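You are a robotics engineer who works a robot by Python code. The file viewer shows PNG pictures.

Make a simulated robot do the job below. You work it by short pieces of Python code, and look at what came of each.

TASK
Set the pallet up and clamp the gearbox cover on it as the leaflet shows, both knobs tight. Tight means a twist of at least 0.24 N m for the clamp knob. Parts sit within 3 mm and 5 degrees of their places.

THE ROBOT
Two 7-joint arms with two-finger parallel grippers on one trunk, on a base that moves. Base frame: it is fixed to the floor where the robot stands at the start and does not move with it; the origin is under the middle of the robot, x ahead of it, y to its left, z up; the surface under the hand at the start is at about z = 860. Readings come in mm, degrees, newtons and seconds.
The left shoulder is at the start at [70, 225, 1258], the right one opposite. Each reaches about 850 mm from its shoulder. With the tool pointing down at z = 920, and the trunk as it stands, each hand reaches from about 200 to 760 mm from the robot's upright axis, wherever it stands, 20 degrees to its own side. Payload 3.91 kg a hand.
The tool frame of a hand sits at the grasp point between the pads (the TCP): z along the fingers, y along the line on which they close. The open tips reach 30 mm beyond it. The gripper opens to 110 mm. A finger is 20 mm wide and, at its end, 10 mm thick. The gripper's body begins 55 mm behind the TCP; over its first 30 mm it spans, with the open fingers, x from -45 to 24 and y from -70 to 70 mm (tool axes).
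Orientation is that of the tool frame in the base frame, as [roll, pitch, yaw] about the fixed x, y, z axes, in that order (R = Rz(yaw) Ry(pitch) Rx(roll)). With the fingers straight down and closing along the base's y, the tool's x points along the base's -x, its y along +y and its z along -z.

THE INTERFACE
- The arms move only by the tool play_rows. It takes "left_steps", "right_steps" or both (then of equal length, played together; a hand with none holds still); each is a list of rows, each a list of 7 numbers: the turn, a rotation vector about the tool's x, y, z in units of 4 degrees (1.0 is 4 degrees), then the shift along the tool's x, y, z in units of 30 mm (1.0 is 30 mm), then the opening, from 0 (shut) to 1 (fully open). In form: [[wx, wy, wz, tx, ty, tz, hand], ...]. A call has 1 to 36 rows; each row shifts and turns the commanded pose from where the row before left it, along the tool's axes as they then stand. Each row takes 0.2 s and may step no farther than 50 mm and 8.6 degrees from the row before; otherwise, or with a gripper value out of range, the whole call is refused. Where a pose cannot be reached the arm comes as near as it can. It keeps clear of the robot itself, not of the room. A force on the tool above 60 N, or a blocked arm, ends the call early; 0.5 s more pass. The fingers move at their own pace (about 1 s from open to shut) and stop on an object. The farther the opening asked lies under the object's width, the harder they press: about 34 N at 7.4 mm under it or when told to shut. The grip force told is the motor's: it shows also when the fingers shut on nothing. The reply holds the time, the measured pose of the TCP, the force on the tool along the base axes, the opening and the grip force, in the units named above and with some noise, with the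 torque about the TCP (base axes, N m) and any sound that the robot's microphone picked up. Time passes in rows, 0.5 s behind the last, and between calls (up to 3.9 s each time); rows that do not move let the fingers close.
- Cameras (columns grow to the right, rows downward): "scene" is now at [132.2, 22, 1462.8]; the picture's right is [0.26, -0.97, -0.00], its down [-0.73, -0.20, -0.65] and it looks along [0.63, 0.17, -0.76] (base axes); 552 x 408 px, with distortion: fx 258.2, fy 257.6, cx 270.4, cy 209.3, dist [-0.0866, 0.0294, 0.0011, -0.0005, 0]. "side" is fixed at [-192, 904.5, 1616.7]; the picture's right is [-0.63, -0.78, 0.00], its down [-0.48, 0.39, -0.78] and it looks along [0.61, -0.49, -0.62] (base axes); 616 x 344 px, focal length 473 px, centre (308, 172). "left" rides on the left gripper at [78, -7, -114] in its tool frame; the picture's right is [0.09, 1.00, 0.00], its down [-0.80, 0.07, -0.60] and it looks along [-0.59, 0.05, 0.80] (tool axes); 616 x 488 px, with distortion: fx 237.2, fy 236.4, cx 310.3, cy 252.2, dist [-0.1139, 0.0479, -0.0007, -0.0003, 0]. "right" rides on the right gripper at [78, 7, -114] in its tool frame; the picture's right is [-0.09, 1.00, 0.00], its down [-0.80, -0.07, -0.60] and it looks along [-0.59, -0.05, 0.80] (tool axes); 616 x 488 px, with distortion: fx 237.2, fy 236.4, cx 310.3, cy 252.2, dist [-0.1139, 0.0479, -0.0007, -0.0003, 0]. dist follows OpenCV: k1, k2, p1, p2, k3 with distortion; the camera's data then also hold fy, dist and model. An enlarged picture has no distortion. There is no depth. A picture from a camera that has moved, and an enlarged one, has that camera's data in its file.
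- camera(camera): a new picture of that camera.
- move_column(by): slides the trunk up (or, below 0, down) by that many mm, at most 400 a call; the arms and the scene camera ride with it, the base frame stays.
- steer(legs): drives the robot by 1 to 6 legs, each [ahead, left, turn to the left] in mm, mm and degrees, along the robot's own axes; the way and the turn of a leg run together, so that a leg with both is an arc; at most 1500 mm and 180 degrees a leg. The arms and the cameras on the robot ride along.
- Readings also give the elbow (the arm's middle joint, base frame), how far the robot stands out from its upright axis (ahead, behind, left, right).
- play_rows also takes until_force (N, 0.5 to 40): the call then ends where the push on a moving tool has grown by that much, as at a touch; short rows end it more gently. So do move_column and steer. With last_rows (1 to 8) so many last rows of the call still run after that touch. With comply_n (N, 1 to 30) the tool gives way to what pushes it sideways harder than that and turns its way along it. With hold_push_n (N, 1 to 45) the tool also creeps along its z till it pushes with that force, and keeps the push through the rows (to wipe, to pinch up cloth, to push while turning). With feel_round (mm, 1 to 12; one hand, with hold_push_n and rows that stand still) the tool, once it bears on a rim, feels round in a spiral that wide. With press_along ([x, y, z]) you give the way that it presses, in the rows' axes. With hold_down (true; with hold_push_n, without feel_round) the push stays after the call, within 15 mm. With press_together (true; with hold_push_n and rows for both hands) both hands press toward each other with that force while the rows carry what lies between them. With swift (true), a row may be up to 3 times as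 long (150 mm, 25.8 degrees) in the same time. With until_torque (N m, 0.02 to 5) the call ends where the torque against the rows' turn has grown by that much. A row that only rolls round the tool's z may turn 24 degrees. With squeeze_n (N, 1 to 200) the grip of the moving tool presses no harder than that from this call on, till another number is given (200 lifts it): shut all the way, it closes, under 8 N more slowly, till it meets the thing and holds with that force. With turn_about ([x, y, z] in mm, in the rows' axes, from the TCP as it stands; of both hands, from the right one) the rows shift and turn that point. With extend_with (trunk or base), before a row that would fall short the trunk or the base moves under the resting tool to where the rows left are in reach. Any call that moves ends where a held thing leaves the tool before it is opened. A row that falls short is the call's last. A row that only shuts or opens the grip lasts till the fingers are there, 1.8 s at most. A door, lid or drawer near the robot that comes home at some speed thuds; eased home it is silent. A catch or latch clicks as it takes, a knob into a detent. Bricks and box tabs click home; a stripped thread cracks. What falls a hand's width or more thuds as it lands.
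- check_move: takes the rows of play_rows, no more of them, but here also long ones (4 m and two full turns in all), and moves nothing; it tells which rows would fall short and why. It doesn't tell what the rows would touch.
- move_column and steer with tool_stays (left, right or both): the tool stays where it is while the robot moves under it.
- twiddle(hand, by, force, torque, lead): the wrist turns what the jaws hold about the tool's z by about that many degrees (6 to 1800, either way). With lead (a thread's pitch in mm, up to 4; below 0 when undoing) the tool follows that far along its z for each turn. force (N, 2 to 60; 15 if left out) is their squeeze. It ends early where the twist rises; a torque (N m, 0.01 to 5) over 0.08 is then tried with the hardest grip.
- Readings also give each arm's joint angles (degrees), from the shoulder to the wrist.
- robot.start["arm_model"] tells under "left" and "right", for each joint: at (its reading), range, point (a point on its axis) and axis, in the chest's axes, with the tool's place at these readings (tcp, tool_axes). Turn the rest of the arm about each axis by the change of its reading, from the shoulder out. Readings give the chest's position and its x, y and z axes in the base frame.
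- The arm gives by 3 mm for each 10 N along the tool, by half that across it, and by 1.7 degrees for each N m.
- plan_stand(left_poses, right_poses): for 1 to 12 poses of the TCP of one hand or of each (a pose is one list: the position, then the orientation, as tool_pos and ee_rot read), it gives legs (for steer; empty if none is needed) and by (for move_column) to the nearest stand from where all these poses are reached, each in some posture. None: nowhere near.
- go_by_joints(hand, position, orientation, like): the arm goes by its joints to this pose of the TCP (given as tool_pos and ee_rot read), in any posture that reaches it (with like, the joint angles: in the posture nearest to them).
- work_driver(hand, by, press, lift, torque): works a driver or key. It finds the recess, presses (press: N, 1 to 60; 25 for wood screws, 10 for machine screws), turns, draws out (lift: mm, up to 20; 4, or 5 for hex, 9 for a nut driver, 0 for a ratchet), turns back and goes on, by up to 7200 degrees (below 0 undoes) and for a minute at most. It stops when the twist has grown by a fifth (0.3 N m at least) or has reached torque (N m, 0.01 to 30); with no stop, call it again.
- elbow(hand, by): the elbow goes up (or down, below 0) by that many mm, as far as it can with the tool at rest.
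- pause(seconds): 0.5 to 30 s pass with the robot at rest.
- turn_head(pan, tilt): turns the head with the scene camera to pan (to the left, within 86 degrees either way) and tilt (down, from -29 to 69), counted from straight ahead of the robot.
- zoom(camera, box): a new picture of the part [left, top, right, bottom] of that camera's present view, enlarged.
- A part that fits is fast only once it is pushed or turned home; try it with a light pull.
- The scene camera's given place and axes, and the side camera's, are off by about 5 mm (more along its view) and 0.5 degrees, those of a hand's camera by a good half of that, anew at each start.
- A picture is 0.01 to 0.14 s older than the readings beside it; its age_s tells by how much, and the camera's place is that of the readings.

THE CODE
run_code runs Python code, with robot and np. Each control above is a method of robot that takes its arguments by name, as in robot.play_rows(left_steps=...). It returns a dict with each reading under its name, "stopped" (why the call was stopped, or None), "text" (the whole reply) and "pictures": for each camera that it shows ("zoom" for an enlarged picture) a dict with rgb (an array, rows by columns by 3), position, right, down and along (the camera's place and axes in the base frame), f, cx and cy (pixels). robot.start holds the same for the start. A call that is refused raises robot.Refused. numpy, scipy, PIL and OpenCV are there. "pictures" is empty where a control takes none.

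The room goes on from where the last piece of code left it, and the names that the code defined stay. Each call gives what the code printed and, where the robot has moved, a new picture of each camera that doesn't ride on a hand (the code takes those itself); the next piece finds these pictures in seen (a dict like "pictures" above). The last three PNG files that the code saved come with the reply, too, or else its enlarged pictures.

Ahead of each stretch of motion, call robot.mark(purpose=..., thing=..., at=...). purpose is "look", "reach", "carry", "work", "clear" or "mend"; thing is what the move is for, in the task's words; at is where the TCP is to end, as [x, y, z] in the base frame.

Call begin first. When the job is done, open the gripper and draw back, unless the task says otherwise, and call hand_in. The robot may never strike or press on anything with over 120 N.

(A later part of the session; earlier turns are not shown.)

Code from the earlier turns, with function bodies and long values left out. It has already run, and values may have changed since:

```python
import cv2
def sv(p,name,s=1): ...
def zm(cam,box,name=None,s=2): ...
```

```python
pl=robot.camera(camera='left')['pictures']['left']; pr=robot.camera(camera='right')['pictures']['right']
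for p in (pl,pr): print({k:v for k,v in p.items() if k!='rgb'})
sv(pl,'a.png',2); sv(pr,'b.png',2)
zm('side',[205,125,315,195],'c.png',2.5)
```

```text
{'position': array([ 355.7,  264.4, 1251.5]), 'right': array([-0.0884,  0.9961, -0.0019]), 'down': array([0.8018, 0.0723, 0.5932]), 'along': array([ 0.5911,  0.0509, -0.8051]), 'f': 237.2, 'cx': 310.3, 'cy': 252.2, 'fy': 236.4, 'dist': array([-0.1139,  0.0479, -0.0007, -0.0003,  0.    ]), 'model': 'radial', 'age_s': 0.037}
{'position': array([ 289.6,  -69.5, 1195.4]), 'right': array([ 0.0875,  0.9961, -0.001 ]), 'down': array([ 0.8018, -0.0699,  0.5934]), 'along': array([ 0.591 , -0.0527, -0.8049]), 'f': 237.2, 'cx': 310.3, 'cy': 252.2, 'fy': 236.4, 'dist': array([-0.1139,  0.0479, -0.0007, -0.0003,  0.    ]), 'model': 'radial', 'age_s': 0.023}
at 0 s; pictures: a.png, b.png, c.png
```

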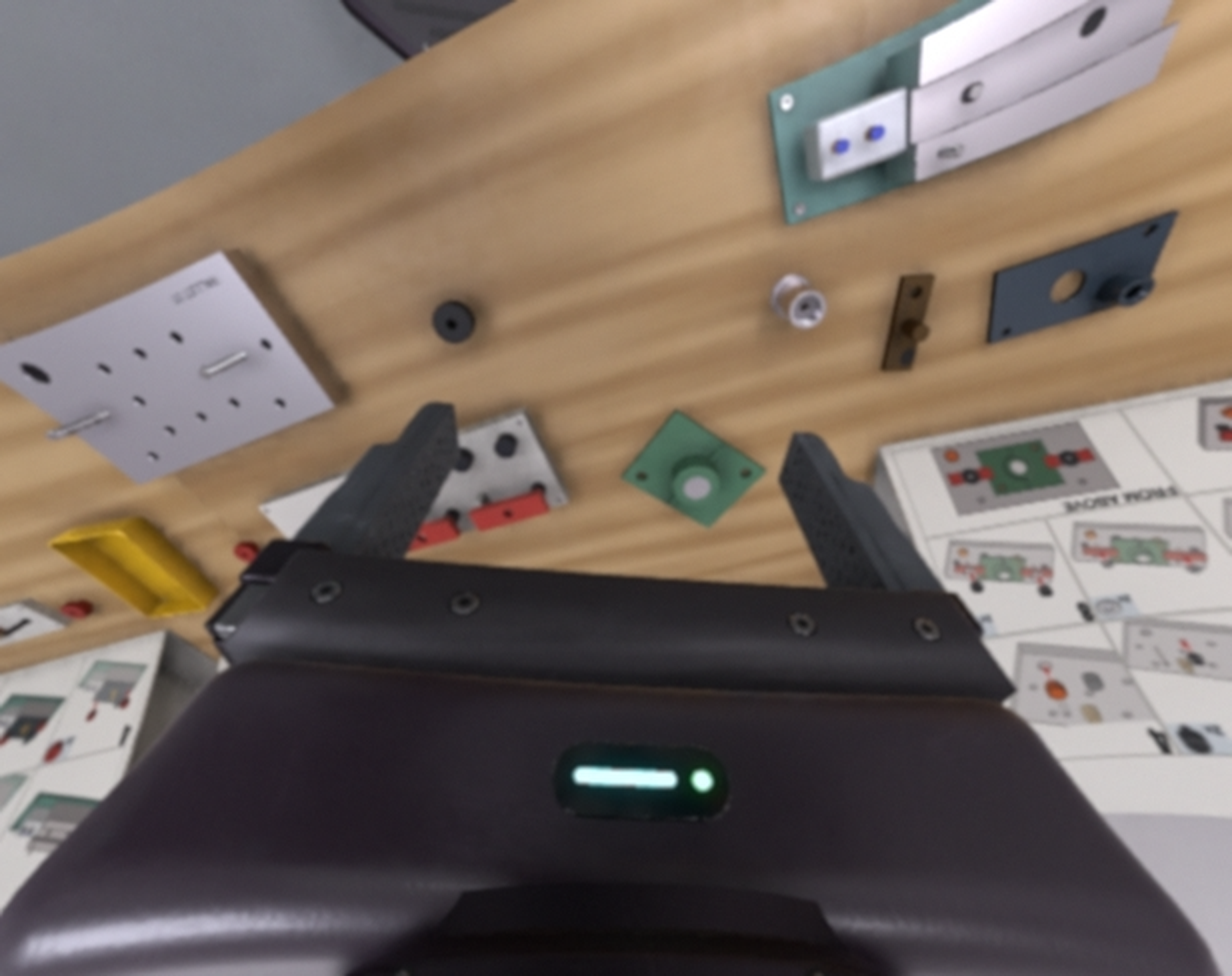

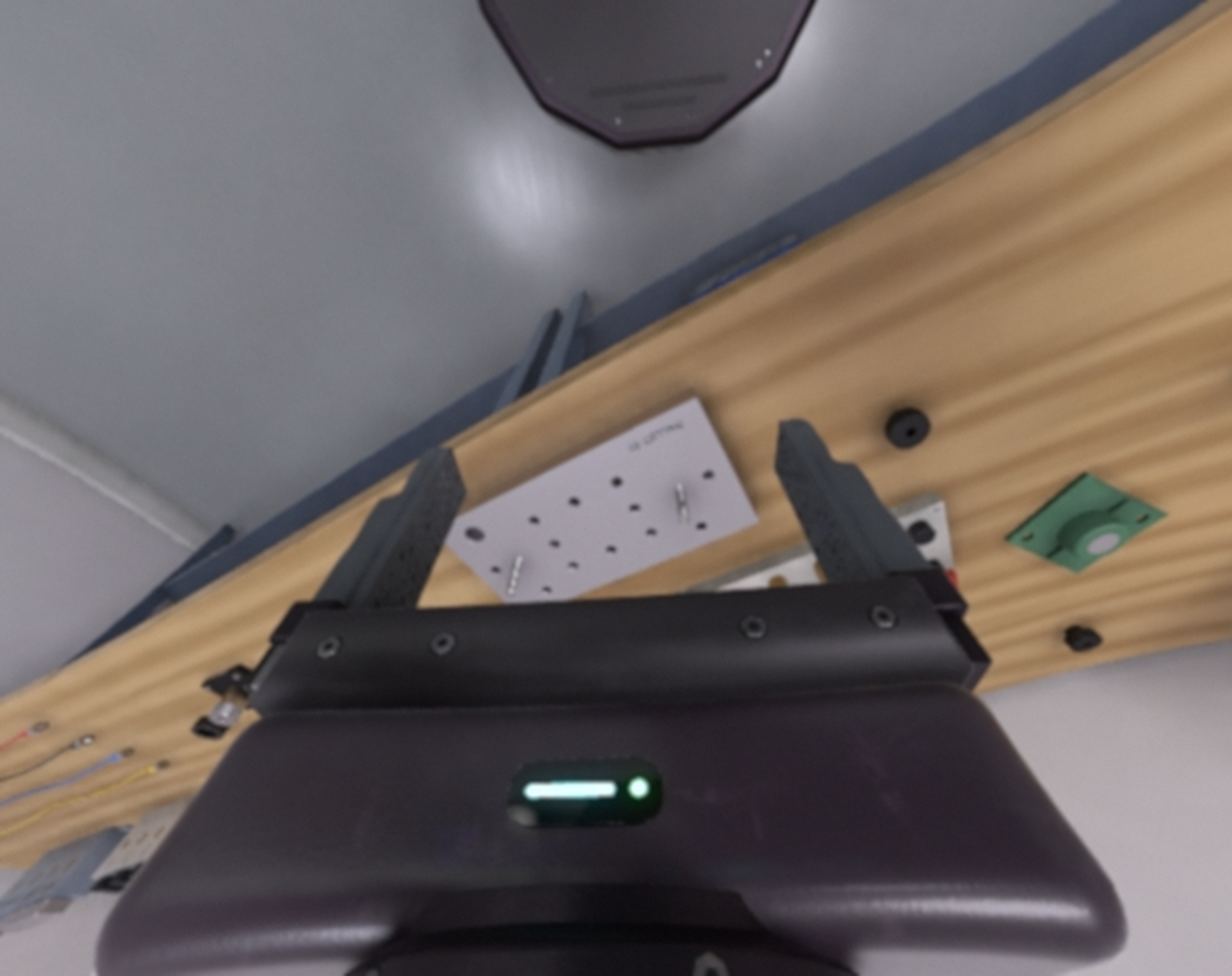

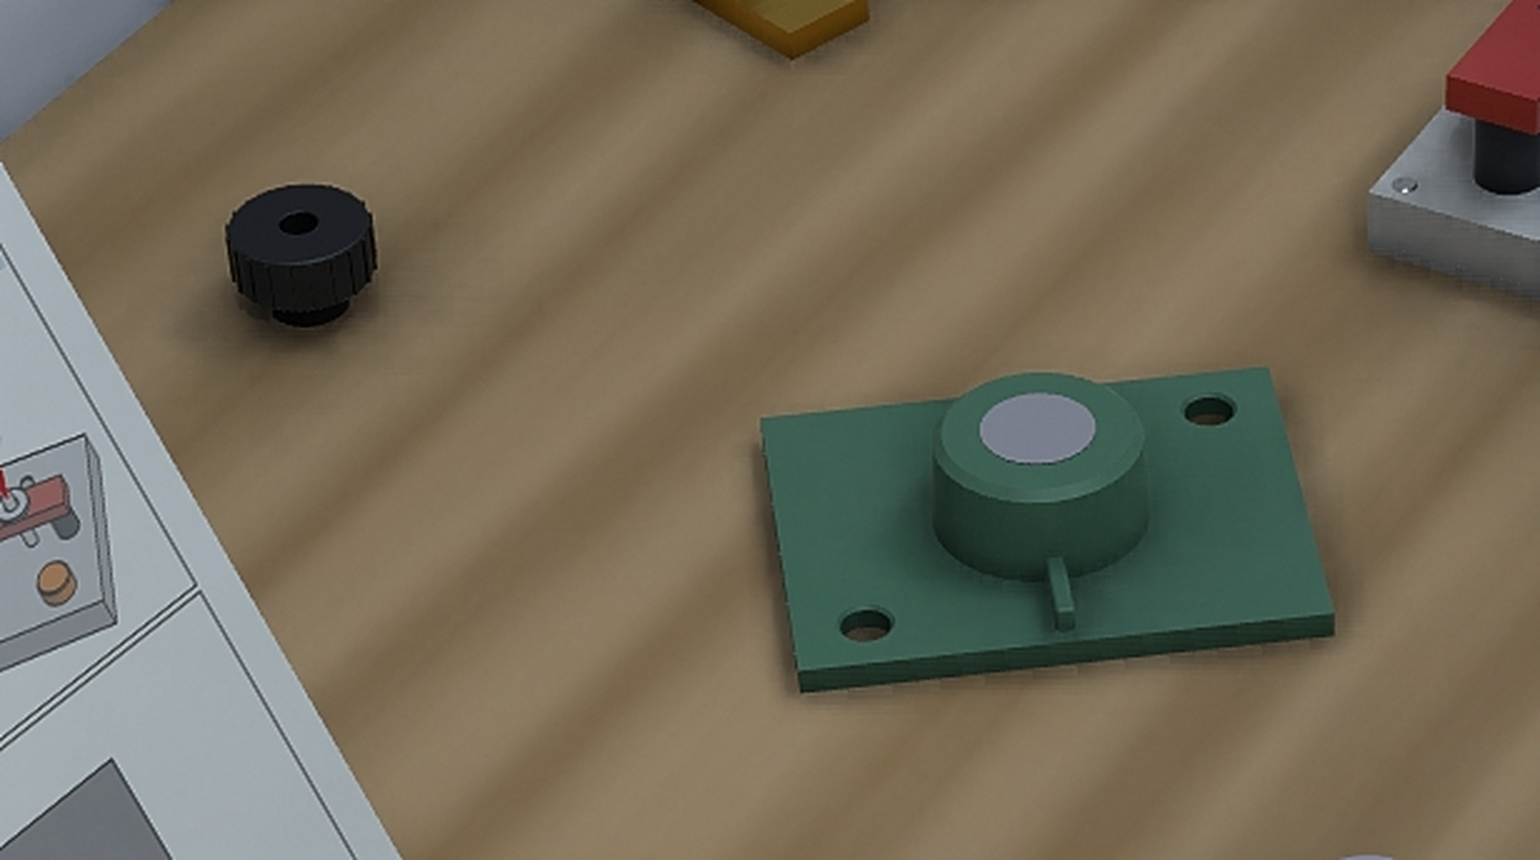

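```python
from scipy.spatial.transform import Rotation as Rot
from scipy.optimize import least_squares
np.set_printoptions(precision=2,suppress=True,linewidth=150)
def camR(p):
    M=np.stack([p['right'],p['down'],p['along']],1); U,_,Vt=np.linalg.svd(M); return U@Vt
def ray(p,u,v):
    if 'dist' in p:
        K=np.array([[p['f'],0,p['cx']],[0,p['fy'],p['cy']],[0,0,1]])
        x,y=cv2.undistortPoints(np.array([[[u,v]]],float),K,np.array(p['dist'],float))[0,0]
    else: x,y=(u-p['cx'])/p['f'],(v-p['cy'])/p['f']
    d=camR(p)@np.array([x,y,1]); return np.array(p['position'],float),d/np.linalg.norm(d)
def onz(p,u,v,z,s=1):
    o,d=ray(p,(u+.5)/s-.5,(v+.5)/s-.5); return o+d*(z-o[2])/d[2]
def proj(p,X):
    c=(np.asarray(X,float)-p['position'])@camR(p)
    return np.stack([c[...,0]/c[...,2]*p['f']+p['cx'],c[...,1]/c[...,2]*p['f']+p['cy']],-1)
Z={}
Z['side_pal']=zm('side',[370,80,470,150])
Z['side_tray']=zm('side',[300,85,400,160])
Z['side_cov']=zm('side',[205,125,315,195])
Z['scene_tray']=zm('scene',[240,175,360,235])
Z['left_pal']=zm('left',[0,115,180,250],'a.png',2)
Z['right_pal']=zm('right',[220,185,390,315],'b.png',2)
Z['left_tray']=zm('left',[195,140,395,290],'c.png',2)
for k,p in Z.items(): print(k,p['f'],p['cx'],p['cy'],p['rgb'].shape,p['along'])
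```

```text
side_pal 2322.3 -242.4 452.1 (344, 616, 3) [ 0.61 -0.49 -0.62]
side_tray 2167.5 115.4 399.0 (344, 616, 3) [ 0.61 -0.49 -0.62]
side_cov 2322.3 543.9 231.0 (344, 616, 3) [ 0.61 -0.49 -0.62]
scene_tray 1176.0 138.8 225.5 (411, 552, 3) [ 0.63  0.17 -0.76]
left_pal 768.3 1051.4 485.0 (488, 616, 3) [ 0.59  0.05 -0.81]
right_pal 840.7 327.5 251.5 (488, 616, 3) [ 0.59 -0.05 -0.8 ]
left_tray 700.7 356.3 360.0 (488, 616, 3) [ 0.59  0.05 -0.81]
at 0 s; pictures: a.png, b.png, c.png
```

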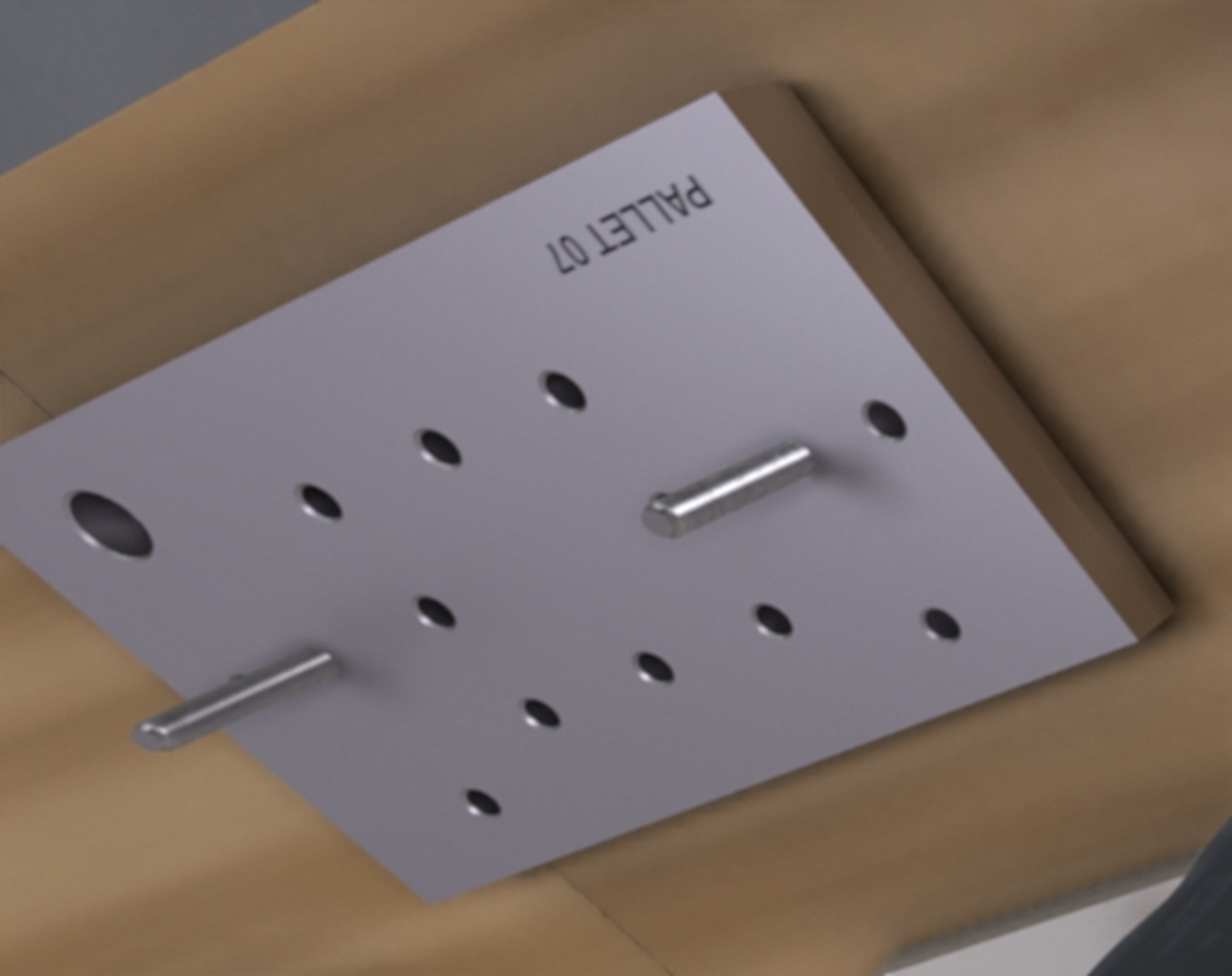

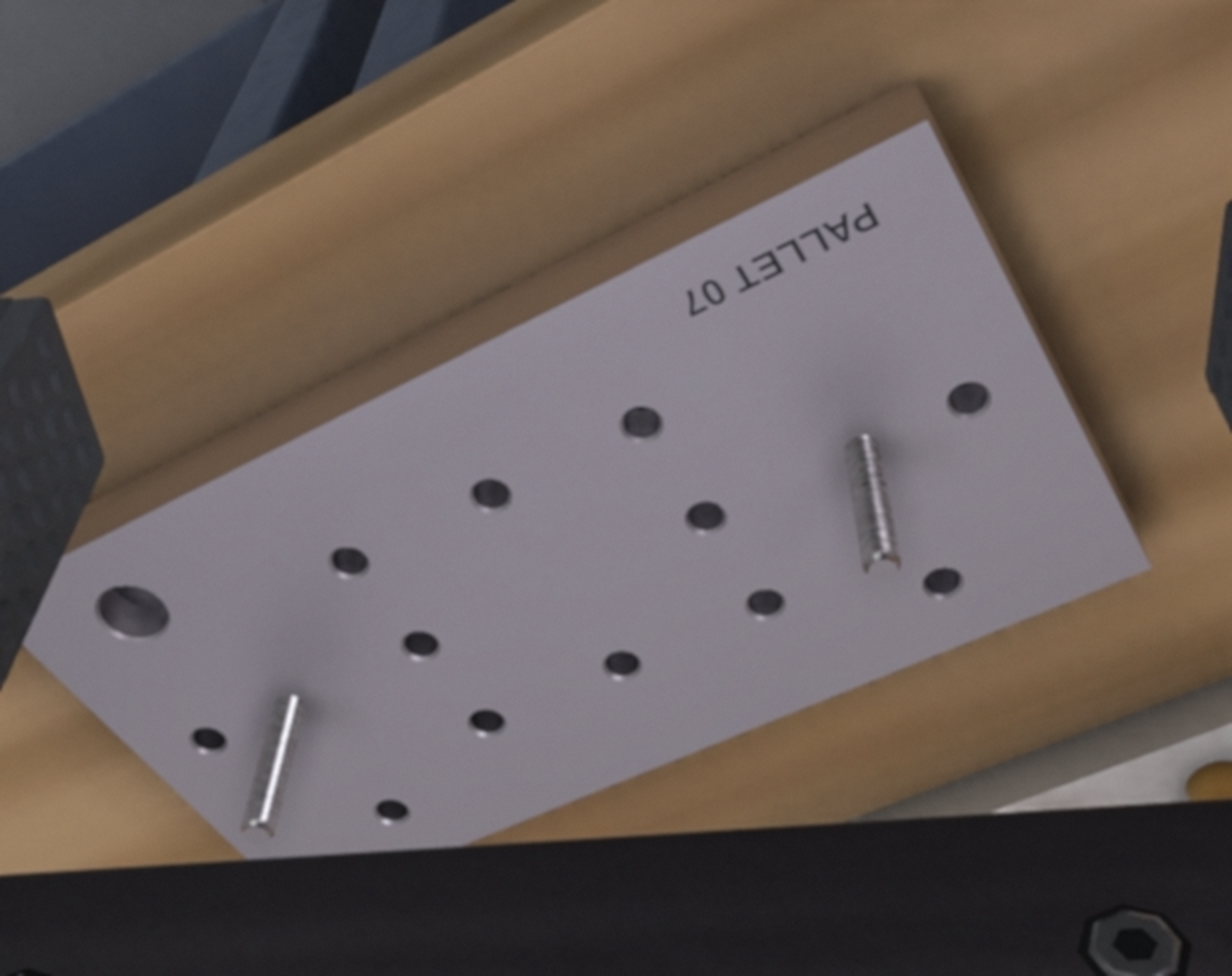

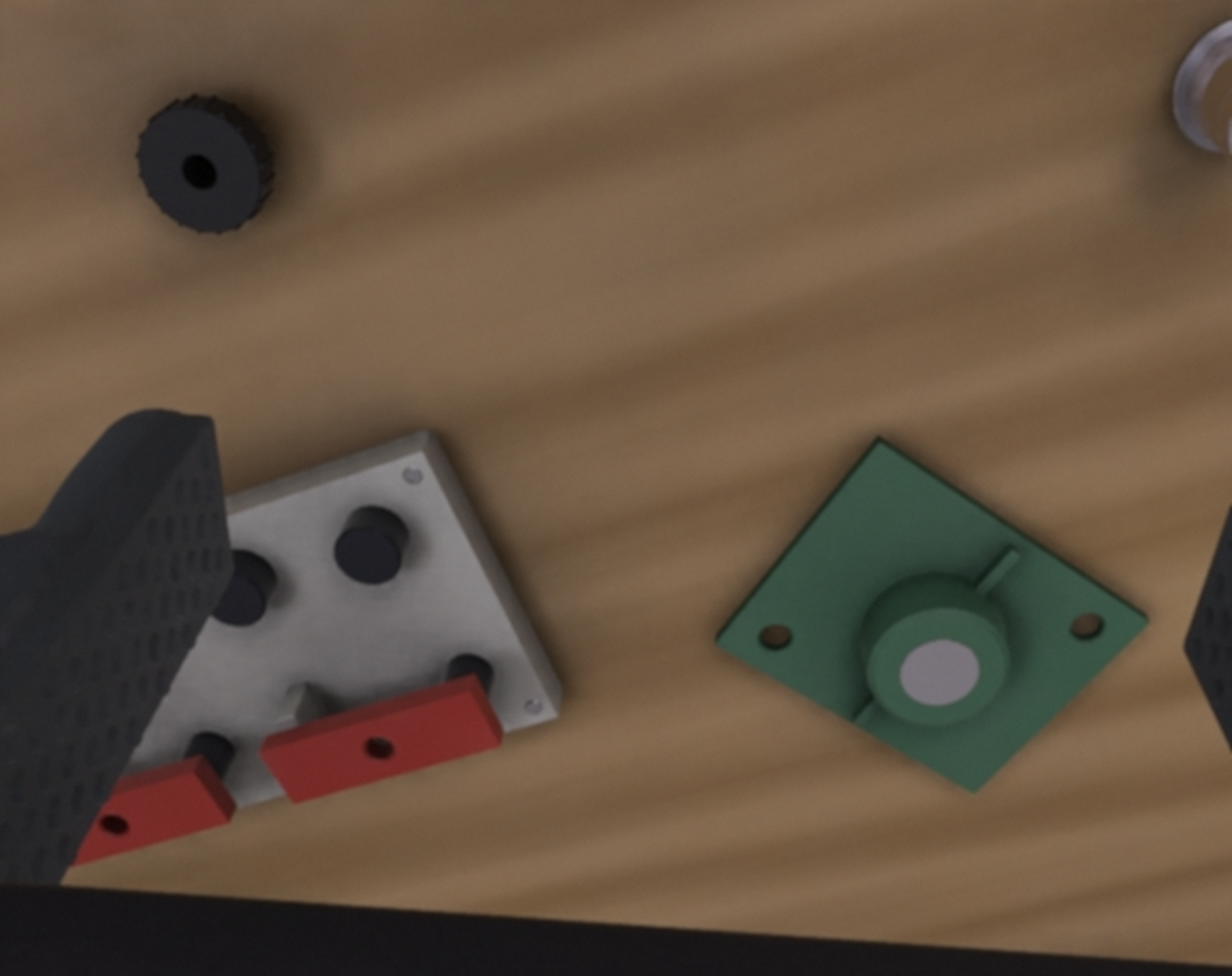

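```python
Z['scene_cov']=zm('scene',[175,175,290,262],'a.png',2.5)
Z['scene_pal']=zm('scene',[295,215,390,285],'b.png',2.5)
Z['right_cov']=zm('right',[430,195,595,335],'c.png',2)
```

```text
at 0 s; pictures: a.png, b.png, c.png
```

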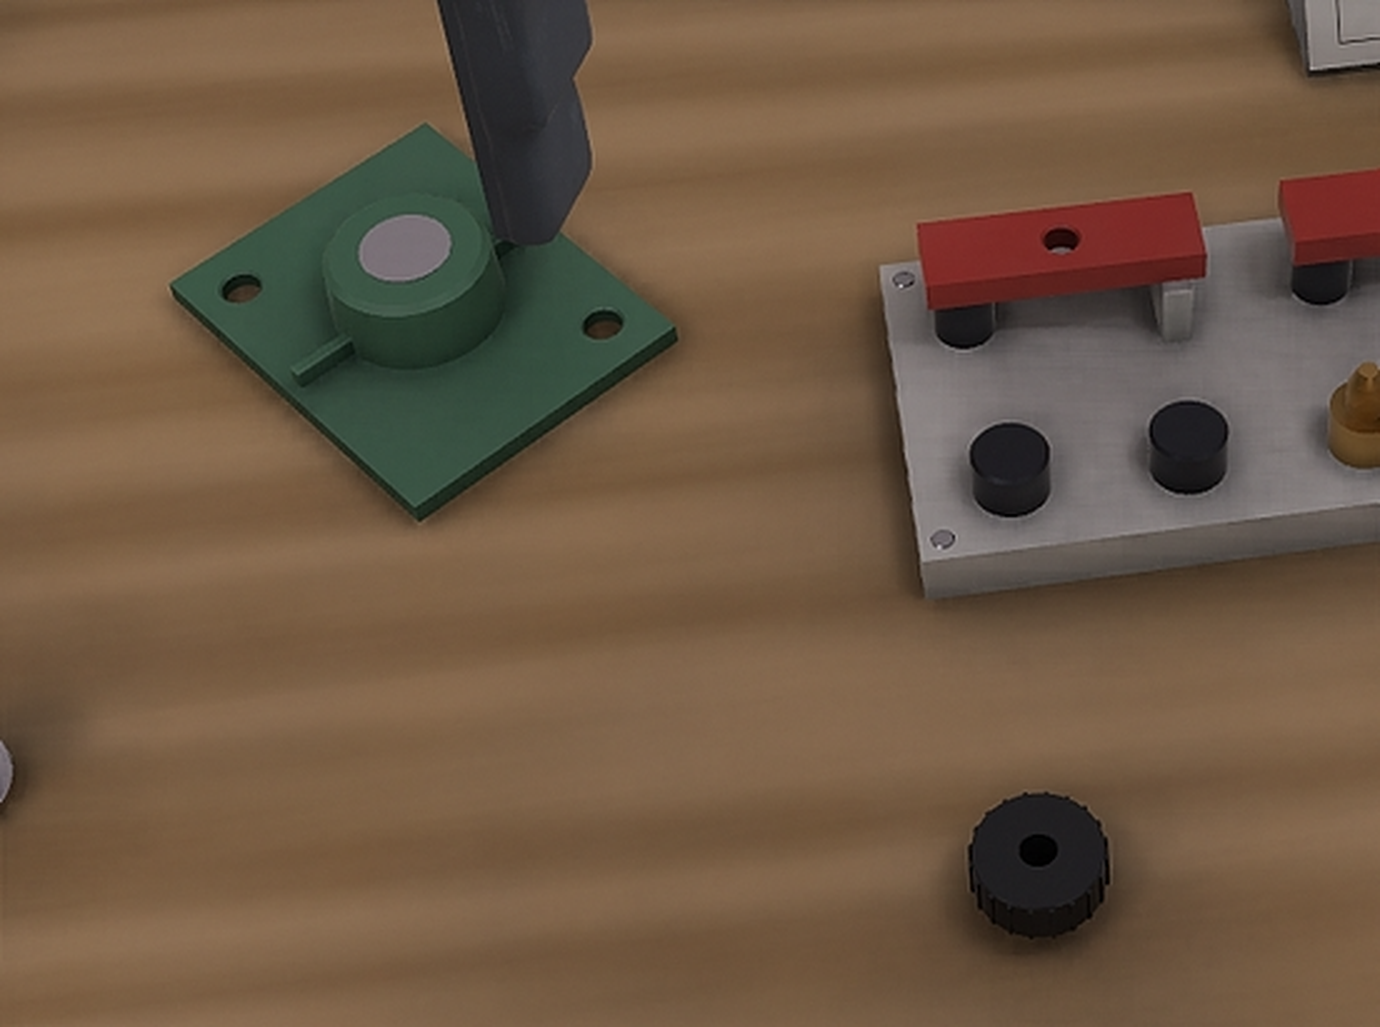

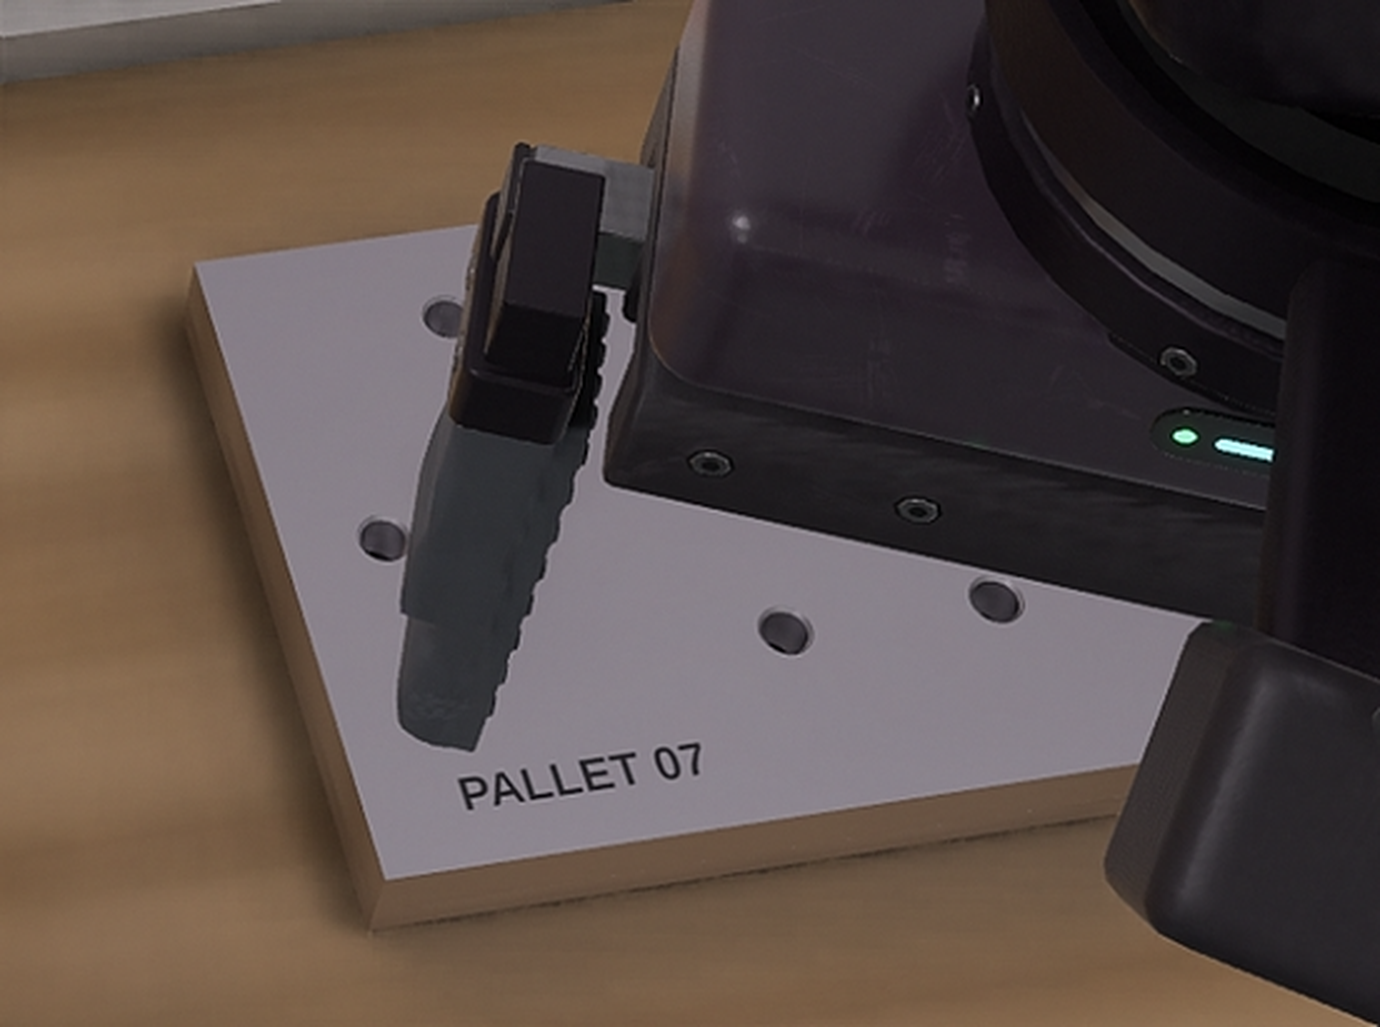

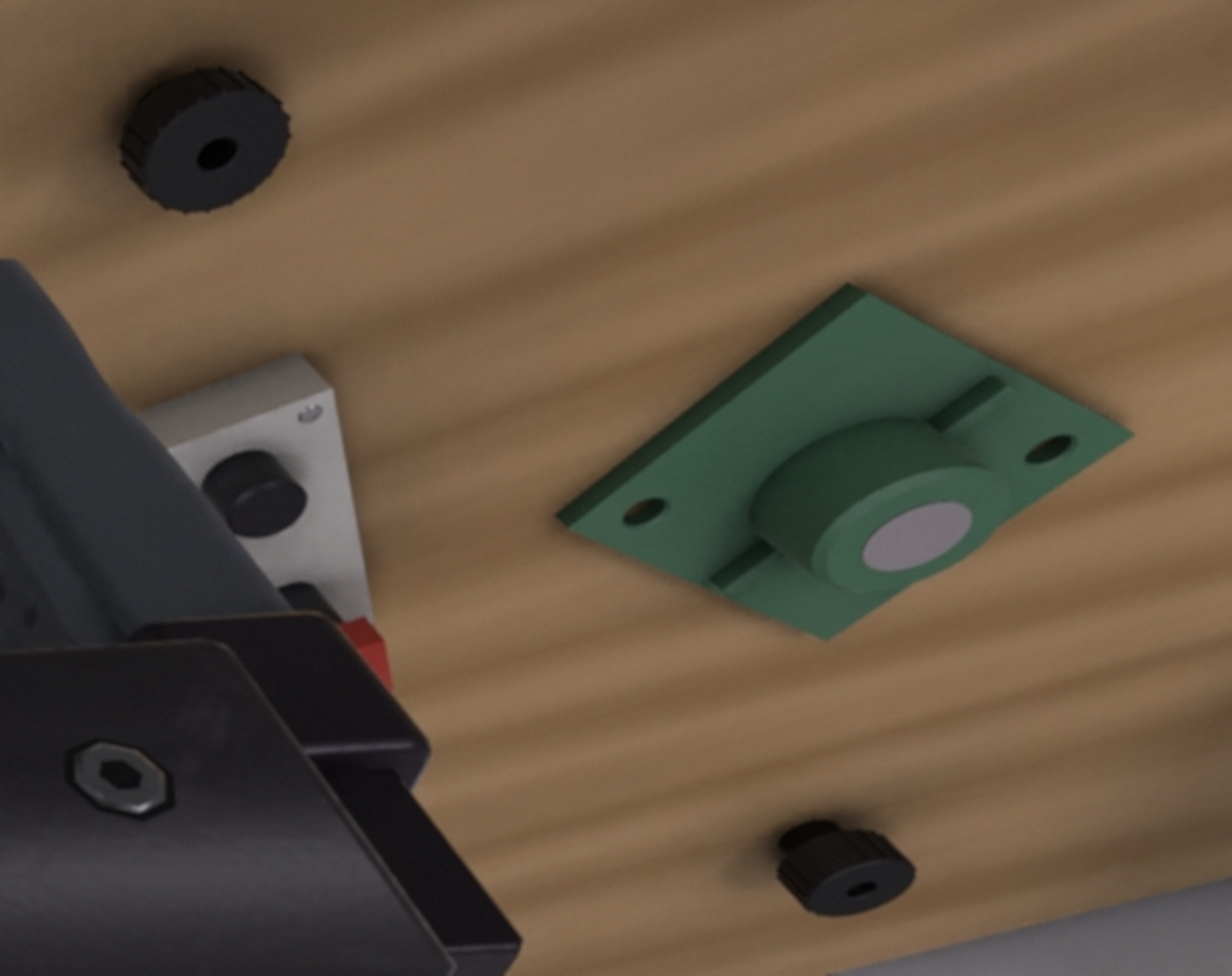

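```python
OBS=[]  # (view key, cam, posegroup, name, u, v, sigma)
def add(key,s,d,grp='0',sig=0.6):
    cam=key.split('_')[0]
    for n,(u,v) in d.items(): OBS.append((key,cam,cam+grp,n,(u+.5)/s-.5,(v+.5)/s-.5,sig))
add('side_pal',2.5,dict(cBL=(338,574),cFL=(894,717),cFR=(1161,214),cBR=(661,101),BLL=(484,500),BL=(598,434),BM=(647,355),BR=(696,280),BRR=(685,195),ML=(720,465),MR=(814,309),FL=(846,495),FM=(892,415),FR=(936,337),HL=(637,603),BIG=(1045,247),SL=(696,385),SR=(887,79),tsFR=(273,224),tFR=(304,221)))
add('left_pal',2,dict(cFL=(716,92),cBL=(1138,641),cBR=(431,905),FL=(563,390),FM=(439,447),FR=(320,502),BIG=(111,524),MR=(435,612),BL=(772,620),BM=(654,668),BR=(541,713),BRR=(482,802),BLL=(941,624),HL=(884,419),SL=(659,519),SR=(147,738)))
add('right_pal',2,dict(cFL=(929,121),cBL=(1150,568),FL=(641,422),FM=(491,494),FR=(350,561),BIG=(133,611),ML=(705,516),MR=(421,644),BL=(765,603),BM=(622,664),BR=(487,722),BRR=(392,811),BLL=(942,581),HL=(968,398),HR=(209,739),SL=(882,568),SR=(257,832)))
add('scene_pal',2.5,dict(cBL=(195,264),cFL=(386,880),HL=(383,538),FL=(785,631),FM=(996,599)))
add('scene_cov',2.5,dict(K1=(1038,850),CT=(405,247),ch1=(241,289),ch2=(602,324),cc1=(170,287),cc2=(416,509),cc3=(677,328),cc4=(426,123),tsFL=(942,538),tsBL=(903,279),tFL=(924,561),tBL=(879,265),C1=(1061,240),R1=(1010,453),R2=(1189,431),C1a=(918,224),C1b=(1193,193),C1c=(1206,253),C1d=(926,284)))
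add('right_cov',2,dict(K1=(217,154),CT=(917,537),ch1=(1049,449),ch2=(645,511),cc1=(1134,434),cc2=(864,292),cc3=(568,526),cc4=(828,641),tsFL=(310,412),tFL=(332,389),R1=(268,509),K2=(861,889)))
add('left_tray',2,dict(K1=(199,172),CT=(940,672),ch1=(1087,626),ch2=(775,637),cc1=(1147,621),cc2=(879,443),cc3=(717,642),cc4=(975,795),tsFL=(412,475),tsBL=(533,707),tFL=(421,449),tBL=(558,716),R1=(368,554),C1=(379,748),C2=(114,824),C1a=(502,744),C1b=(293,803),C1c=(261,748),C1d=(470,686)))
add('side_cov',2.5,dict(K2=(299,222),CT=(1038,428),ch1=(866,624),ch2=(1209,410),cc1=(799,670),cc2=(1334,613),cc3=(1269,367),cc4=(761,419),tsBL=(1405,185),tBL=(1368,192)))
add('side_tray',2.5,dict(K1=(1075,794),tsBL=(330,631),tsFL=(669,728),tsFR=(1109,152),tsBR=(808,78),tBL=(296,639),tFL=(682,751),tFR=(1138,148),tBR=(797,67),R1=(649,624),R2=(724,528),P1=(799,388),P2=(868,301),PL=(929,281),C1=(477,466),W1=(771,164),W2=(835,89),C1a=(370,528),C1b=(500,383),C1c=(580,402),C1d=(453,548),C2a=(538,339),C2b=(657,207),C2c=(733,223),C2d=(617,357)))
add('scene_tray',2.5,dict(K1=(250,999),tsBL=(118,440),tsFL=(156,694),tsBR=(1171,314),tBL=(94,427),tFL=(137,717),tBR=(1184,296),R1=(222,612),R2=(398,590),P1=(573,529),P2=(748,508),PL=(908,535),C1=(272,402),C2=(628,360),W1=(945,352),W2=(1105,331),C1a=(131,386),C1b=(401,355),C1c=(414,414),C1d=(138,446),C2a=(485,344),C2b=(751,314),C2c=(770,371),C2d=(500,403)))
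PLANES={'pal':['cBL','cFL','cFR','cBR','BLL','BL','BM','BR','BRR','ML','MR','FL','FM','FR','HL','HR','BIG'],'tray':['tBL','tFL','tFR','tBR'],'ts':['tsBL','tsFL','tsFR','tsBR'],'cov':['ch1','ch2','cc1','cc2','cc3','cc4'],'K':['K1','K2'],'C':['C1','C2']+[c+x for c in('C1','C2') for x in 'abcd'],'P':['P1','P2'],'R':['R1','R2'],'W':['W1','W2']}
CAMS=['scene','side','left','right']
def tri(rs):
    A=np.zeros((3,3));b=np.zeros(3)
    for o,d in rs:
        M=np.eye(3)-np.outer(d,d);A+=M;b+=M@o
    if len(rs)==1: o,d=rs[0]; return o+d*(880-o[2])/d[2]
    return np.linalg.solve(A+1e-9*np.eye(3),b)
KNOWN=[] # (name, xyz (nan free), sigma)
def corr(p,c,g=None):
    q=dict(p); R=camR(p); c=np.array(c)+(0 if g is None else g)
    q['position']=p['position']+R@c[:3]; R2=R@Rot.from_rotvec(np.radians(c[3:])).as_matrix()
    q['right'],q['down'],q['along']=R2.T; return q
def BA(verbose=True):
    global PT,CC,GG
    names=sorted({o[3] for o in OBS}); grps=sorted({o[2] for o in OBS}); keys=sorted({o[0] for o in OBS})
    X0=[]
    for n in names:
        ob=[o for o in OBS if o[3]==n]
        if len({o[2] for o in ob})==1: ob=ob[:1]
        X0.append(tri([ray(Z[o[0]],o[4],o[5]) for o in ob]))
    X0=np.array(X0)
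    by={k:[o for o in OBS if o[0]==k] for k in keys}
    idx={k:[names.index(o[3]) for o in by[k]] for k in keys}; uv={k:np.array([o[4:6] for o in by[k]]) for k in keys}; sg={k:np.array([o[6] for o in by[k]])[:,None] for k in keys}
    def unpack(x): return x[:24].reshape(4,6),x[24:24+6*len(grps)].reshape(-1,6),x[24+6*len(grps):].reshape(-1,3)
    def res(x,det=False):
        C,G,X=unpack(x); r=[];D={}
        for k in keys:
            o=by[k][0]; q=corr(Z[k],C[CAMS.index(o[1])],G[grps.index(o[2])])
            e=proj(q,X[idx[k]])-uv[k]; D[k]=e; r.append((e/sg[k]).ravel())
        for i,c in enumerate(CAMS):
            s=np.array([3,3,5,.3,.3,.3])*(1 if i<2 else .6); r.append(C[i]/s)
        r.append((G/np.array([.15,.15,.15,.04,.04,.04])).ravel())
        for pn,l in PLANES.items():
            zz=np.array([X[names.index(n),2] for n in l if n in names]); r.append((zz-zz.mean())/0.05)
        for n,xyz,s in KNOWN:
            e=(X[names.index(n)]-xyz)/s; r.append(e[~np.isnan(e)])
        return D if det else np.concatenate(r)
    s=least_squares(res,np.concatenate([np.zeros(24+6*len(grps)),X0.ravel()]),x_scale='jac')
    C,G,X=unpack(s.x); PT=dict(zip(names,X)); CC=dict(zip(CAMS,C)); GG=dict(zip(grps,G))
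    D=res(s.x,True)
    if verbose:
        print('cost',s.cost,len(s.fun)); print(C)
        for k in keys:
            e=np.linalg.norm(D[k],axis=1); print(k,'rms %.2f'%np.sqrt((e**2).mean()),'worst',by[k][e.argmax()][3],'%.2f'%e.max())
    cov=np.linalg.pinv(s.jac.T@s.jac); sd=np.sqrt(np.diag(cov)); global SD; SD=dict(zip(names,unpack(sd)[2]))
BA()
for n in PT: print(n,PT[n],SD[n])
```

```text
cost 67.08879764630538 431
[[ 0.15 -1.06 -7.18 -0.51 -0.2  -0.03]
 [ 1.79 -1.06 -3.26 -0.15 -0.12 -0.03]
 [-1.78  1.84  4.93  0.1  -0.21 -0.24]
 [ 1.95 -2.39 -0.81 -0.1  -0.1   0.07]]
left_pal rms 0.33 worst SL 0.76
left_tray rms 0.80 worst C1d 1.87
right_cov rms 0.51 worst tFL 0.84
right_pal rms 0.45 worst cFL 1.37
scene_cov rms 0.50 worst cc1 1.03
scene_pal rms 0.54 worst cBL 0.78
scene_tray rms 0.35 worst C1d 0.73
side_cov rms 0.42 worst cc4 0.86
side_pal rms 0.32 worst cBR 0.53
side_tray rms 0.56 worst C1d 1.48
BIG [ 539.94 -218.37  880.88] [2.08 2.01 2.24]
BL [550.85 -64.93 880.88] [2.01 1.57 2.24]
BLL [547.9  -22.08 880.88] [1.98 1.48 2.24]
BM [ 567.67 -101.5   880.88] [2.08 1.68 2.24]
BR [ 584.25 -138.03  880.88] [2.15 1.79 2.24]
BRR [ 614.49 -168.39  880.88] [2.26 1.9  2.24]
C1 [632.19 180.96 904.49] [2.14 1.38 2.17]
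C1a [627.59 218.42 904.49] [2.13 1.39 2.17]
C1b [657.22 152.43 904.49] [2.23 1.4  2.17]
C1c [637.12 143.84 904.49] [2.16 1.38 2.17]
C1d [607.57 209.44 904.51] [2.07 1.37 2.17]
C2 [671.62  93.85 904.49] [2.3  1.44 2.17]
C2a [666.84 131.86 904.49] [2.28 1.43 2.17]
C2b [696.44  65.5  904.49] [2.39 1.5  2.17]
C2c [677.27  56.59 904.5 ] [2.33 1.49 2.17]
C2d [647.4  122.83 904.5 ] [2.22 1.41 2.17]
CT [599.03 352.47 887.51] [2.07 1.56 2.22]
FL [495.72 -89.77 880.88] [1.88 1.6  2.24]
FM [ 512.43 -126.3   880.88] [1.94 1.71 2.24]
FR [ 529.11 -162.82  880.88] [2.02 1.83 2.24]
HL [495.74 -16.91 880.88] [1.84 1.43 2.24]
HR [ 583.94 -210.74  880.88] [2.24 2.03 2.24]
K1 [469.77 139.33 880.84] [1.73 1.25 2.23]
K2 [768.45 429.86 880.84] [2.65 1.89 2.23]
ML [523.3  -77.39 880.88] [1.95 1.59 2.24]
MR [ 556.64 -150.37  880.88] [2.08 1.81 2.24]
P1 [611.03  95.23 902.79] [2.13 1.39 2.2 ]
P2 [629.83  53.78 902.79] [2.2  1.45 2.2 ]
PL [648.05  12.84 884.35] [2.31 1.54 2.31]
R1 [573.28 177.44 888.21] [1.98 1.33 2.21]
R2 [592.14 136.09 888.21] [2.05 1.35 2.21]
SL [506.55 -40.75 924.71] [1.86 1.48 2.13]
SR [ 572.84 -186.82  925.19] [2.15 1.94 2.16]
W1 [709.12  12.78 891.79] [2.5  1.59 2.27]
W2 [728.23 -28.4  891.79] [2.58 1.68 2.27]
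cBL [547.78  27.29 880.88] [1.96 1.39 2.24]
cBR [ 651.85 -201.54  880.88] [2.41 2.06 2.24]
cFL [428.79 -26.51 880.9 ] [1.71 1.42 2.24]
cFR [ 532.26 -254.82  880.88] [2.15 2.2  2.24]
cc1 [588.27 421.44 864.49] [2.07 1.72 2.27]
cc2 [534.5  324.96 864.48] [1.9  1.47 2.27]
cc3 [609.56 283.2  864.49] [2.1  1.46 2.27]
cc4 [664.   380.05 864.5 ] [2.29 1.68 2.27]
ch1 [592.08 402.23 864.48] [2.07 1.67 2.27]
ch2 [605.68 302.54 864.48] [2.09 1.48 2.27]
tBL [636.58 233.7  874.78] [2.18 1.42 2.25]
tBR [765.58 -50.25 874.79] [2.71 1.76 2.25]
tFL [544.92 191.79 874.78] [1.91 1.31 2.25]
tFR [673.46 -91.78 874.78] [2.42 1.84 2.25]
tsBL [633.34 225.67 875.14] [2.17 1.41 2.25]
tsBR [757.7  -47.33 875.14] [2.68 1.75 2.25]
tsFL [552.75 188.99 875.13] [1.93 1.32 2.25]
tsFR [676.74 -83.84 875.14] [2.43 1.82 2.25]
at 0 s; pictures: none, as the robot has not moved
```

```python
Z['scene_floor']=zm('scene',[200,270,420,400],'a.png',2)
Z['side_floor']=zm('side',[340,130,616,344],'b.png',2)
Z['right_floor']=zm('right',[200,0,480,230],'c.png',2)
r=robot.camera(camera='left'); print(r.keys()); print(r['text'])
```

```text
dict_keys(['stopped', 'text', 'taken', 'pictures'])
taken
at 0 s; pictures: a.png, b.png, c.png
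```

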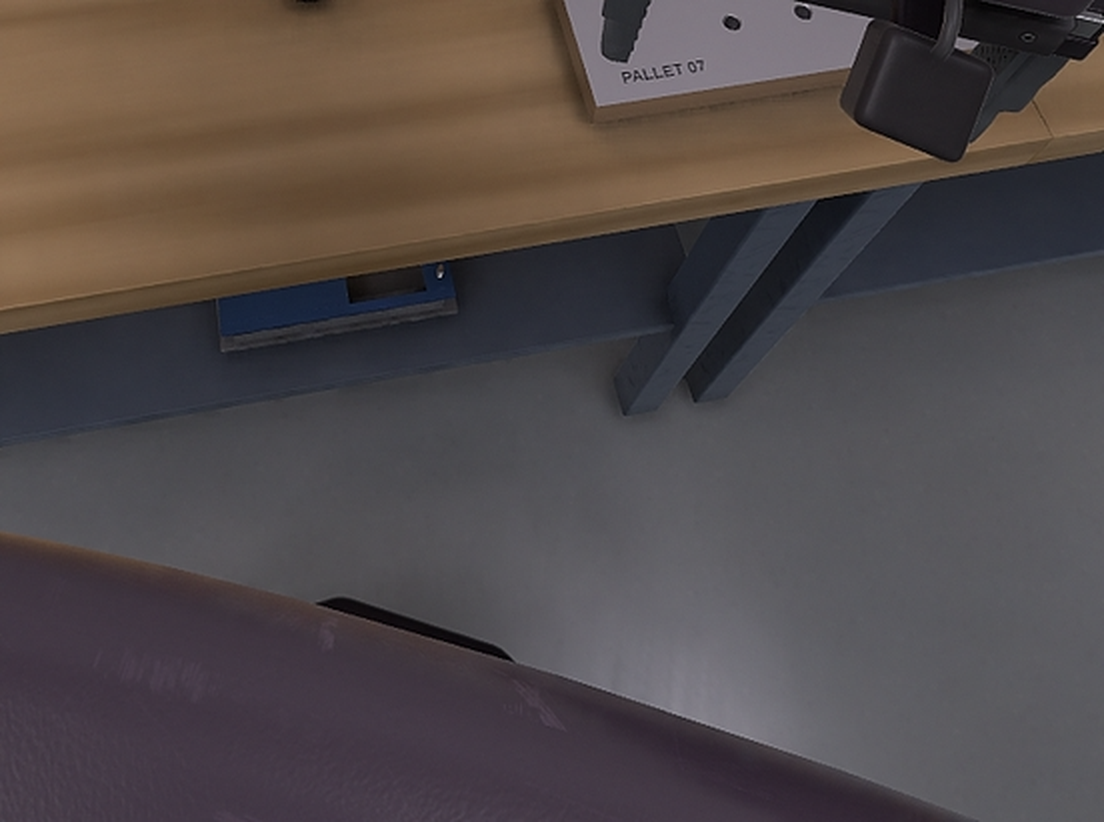

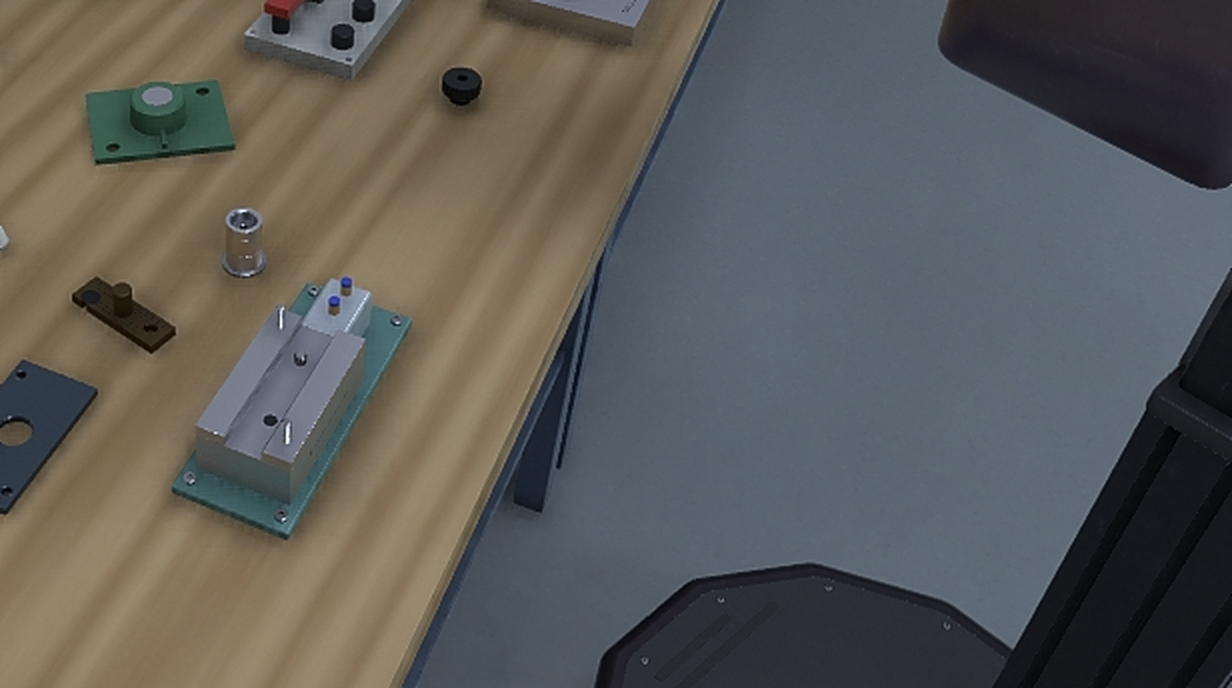

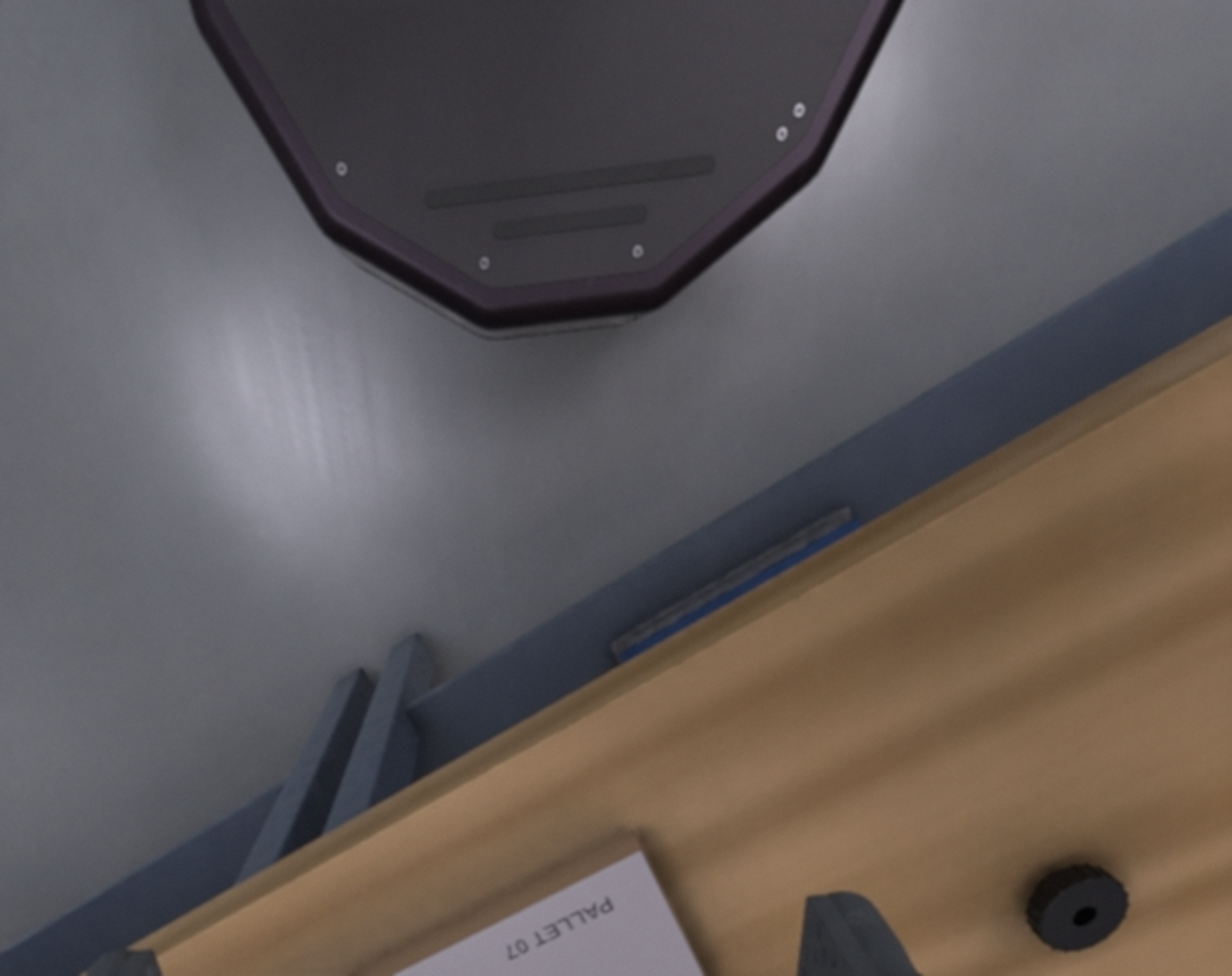

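```python
def cz(k): 
    cam=k.split('_')[0]; return corr(Z[k],CC[cam])
def T2(l):
    return tri([ray(cz(k),(u+.5)/s-.5,(v+.5)/s-.5) for k,u,v,s in l])
th=np.radians(24.5); U=np.array([np.cos(th),np.sin(th),0]); V=np.array([-np.sin(th),np.cos(th),0])
sh=T2([('scene_floor',673,324,2),('right_floor',410,710,2)]); print('shelf corner',sh,sh@U,sh@V)
print('shelf edge',[onz(cz('scene_floor'),u,v,sh[2],2)@U for u,v in[(0,440),(300,390)]])
lg=onz(cz('scene_floor'),626,415,0,2); print('leg',lg,lg@U,lg@V)
print('table edge',[onz(cz('scene_floor'),u,v,859,2)@U for u,v in[(0,310),(1050,137)]])
b=T2([('side_floor',721,600,2),('right_floor',484,263,2)]);print('base screw?',b)
b=T2([('side_floor',645,661,2),('right_floor',484,263,2)]);print('base screw?',b)
for uv in [(485,327),(660,308),(815,175),(330,240),(900,0),(195,10)]:
    X=onz(cz('right_floor'),*uv,b[2]-10,2); print(X,X@U)
D=lambda p,yaw:[float(p[0]),float(p[1]),float(p[2]),180,0,yaw]
print(robot.plan_stand(left_poses=[D([768,430,897],180),D([768,430,960],180),D([599,352,900],151),D([540,-114,940],-155.5),D([506,-41,960],180)],right_poses=[D([611,95,910],-155.5),D([573,177,910],-155.5),D([632,181,925],114.5),D([728,-28,915],-155.5),D([540,-218,915],-155.5),D([496,-90,915],-155.5)]))
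print(robot.plan_stand(left_poses=[D([768,430,897],180),D([768,430,960],180),D([599,352,900],151),D([573,-187,990],-155.5),D([728,-28,915],-155.5),D([540,-218,915],-155.5)]))
```

```text
shelf corner [ 521.6  -162.73  334.49] 407.14846189252336 -364.38545621107625
shelf edge [np.float64(407.5697780706816), np.float64(405.63865156034825)]
leg [ 527.7  -178.18    0.  ] 406.2993366683382 -380.9671811380852
table edge [np.float64(334.03776137920966), np.float64(334.216040911773)]
base screw? [218.98 -67.2  253.62]
base screw? [236.64 -50.7  120.55]
[252.64 -70.57 110.55] 200.6234997569653
[253.38  88.3  110.55] 267.1872496055543
[176.93 217.59 110.55] 251.23171560690966
[ 180.96 -200.15  110.55] 81.66662501081696
[ 81.33 272.23 110.55] 186.90058097260646
[  36.81 -280.09  110.55] -82.65155426192634
{'stopped': None, 'text': 'legs: None\nby: None', 'legs': None, 'by': None, 'pictures': {}}
{'stopped': None, 'text': 'legs: [[225.0, -75.0, 0.0], [0.0, 0.0, -30.0]]\nby: -100.0', 'legs': [[225.0, -75.0, 0.0], [0.0, 0.0, -30.0]], 'by': -100.0, 'pictures': {}}
at 0 s; pictures: scene, side
```

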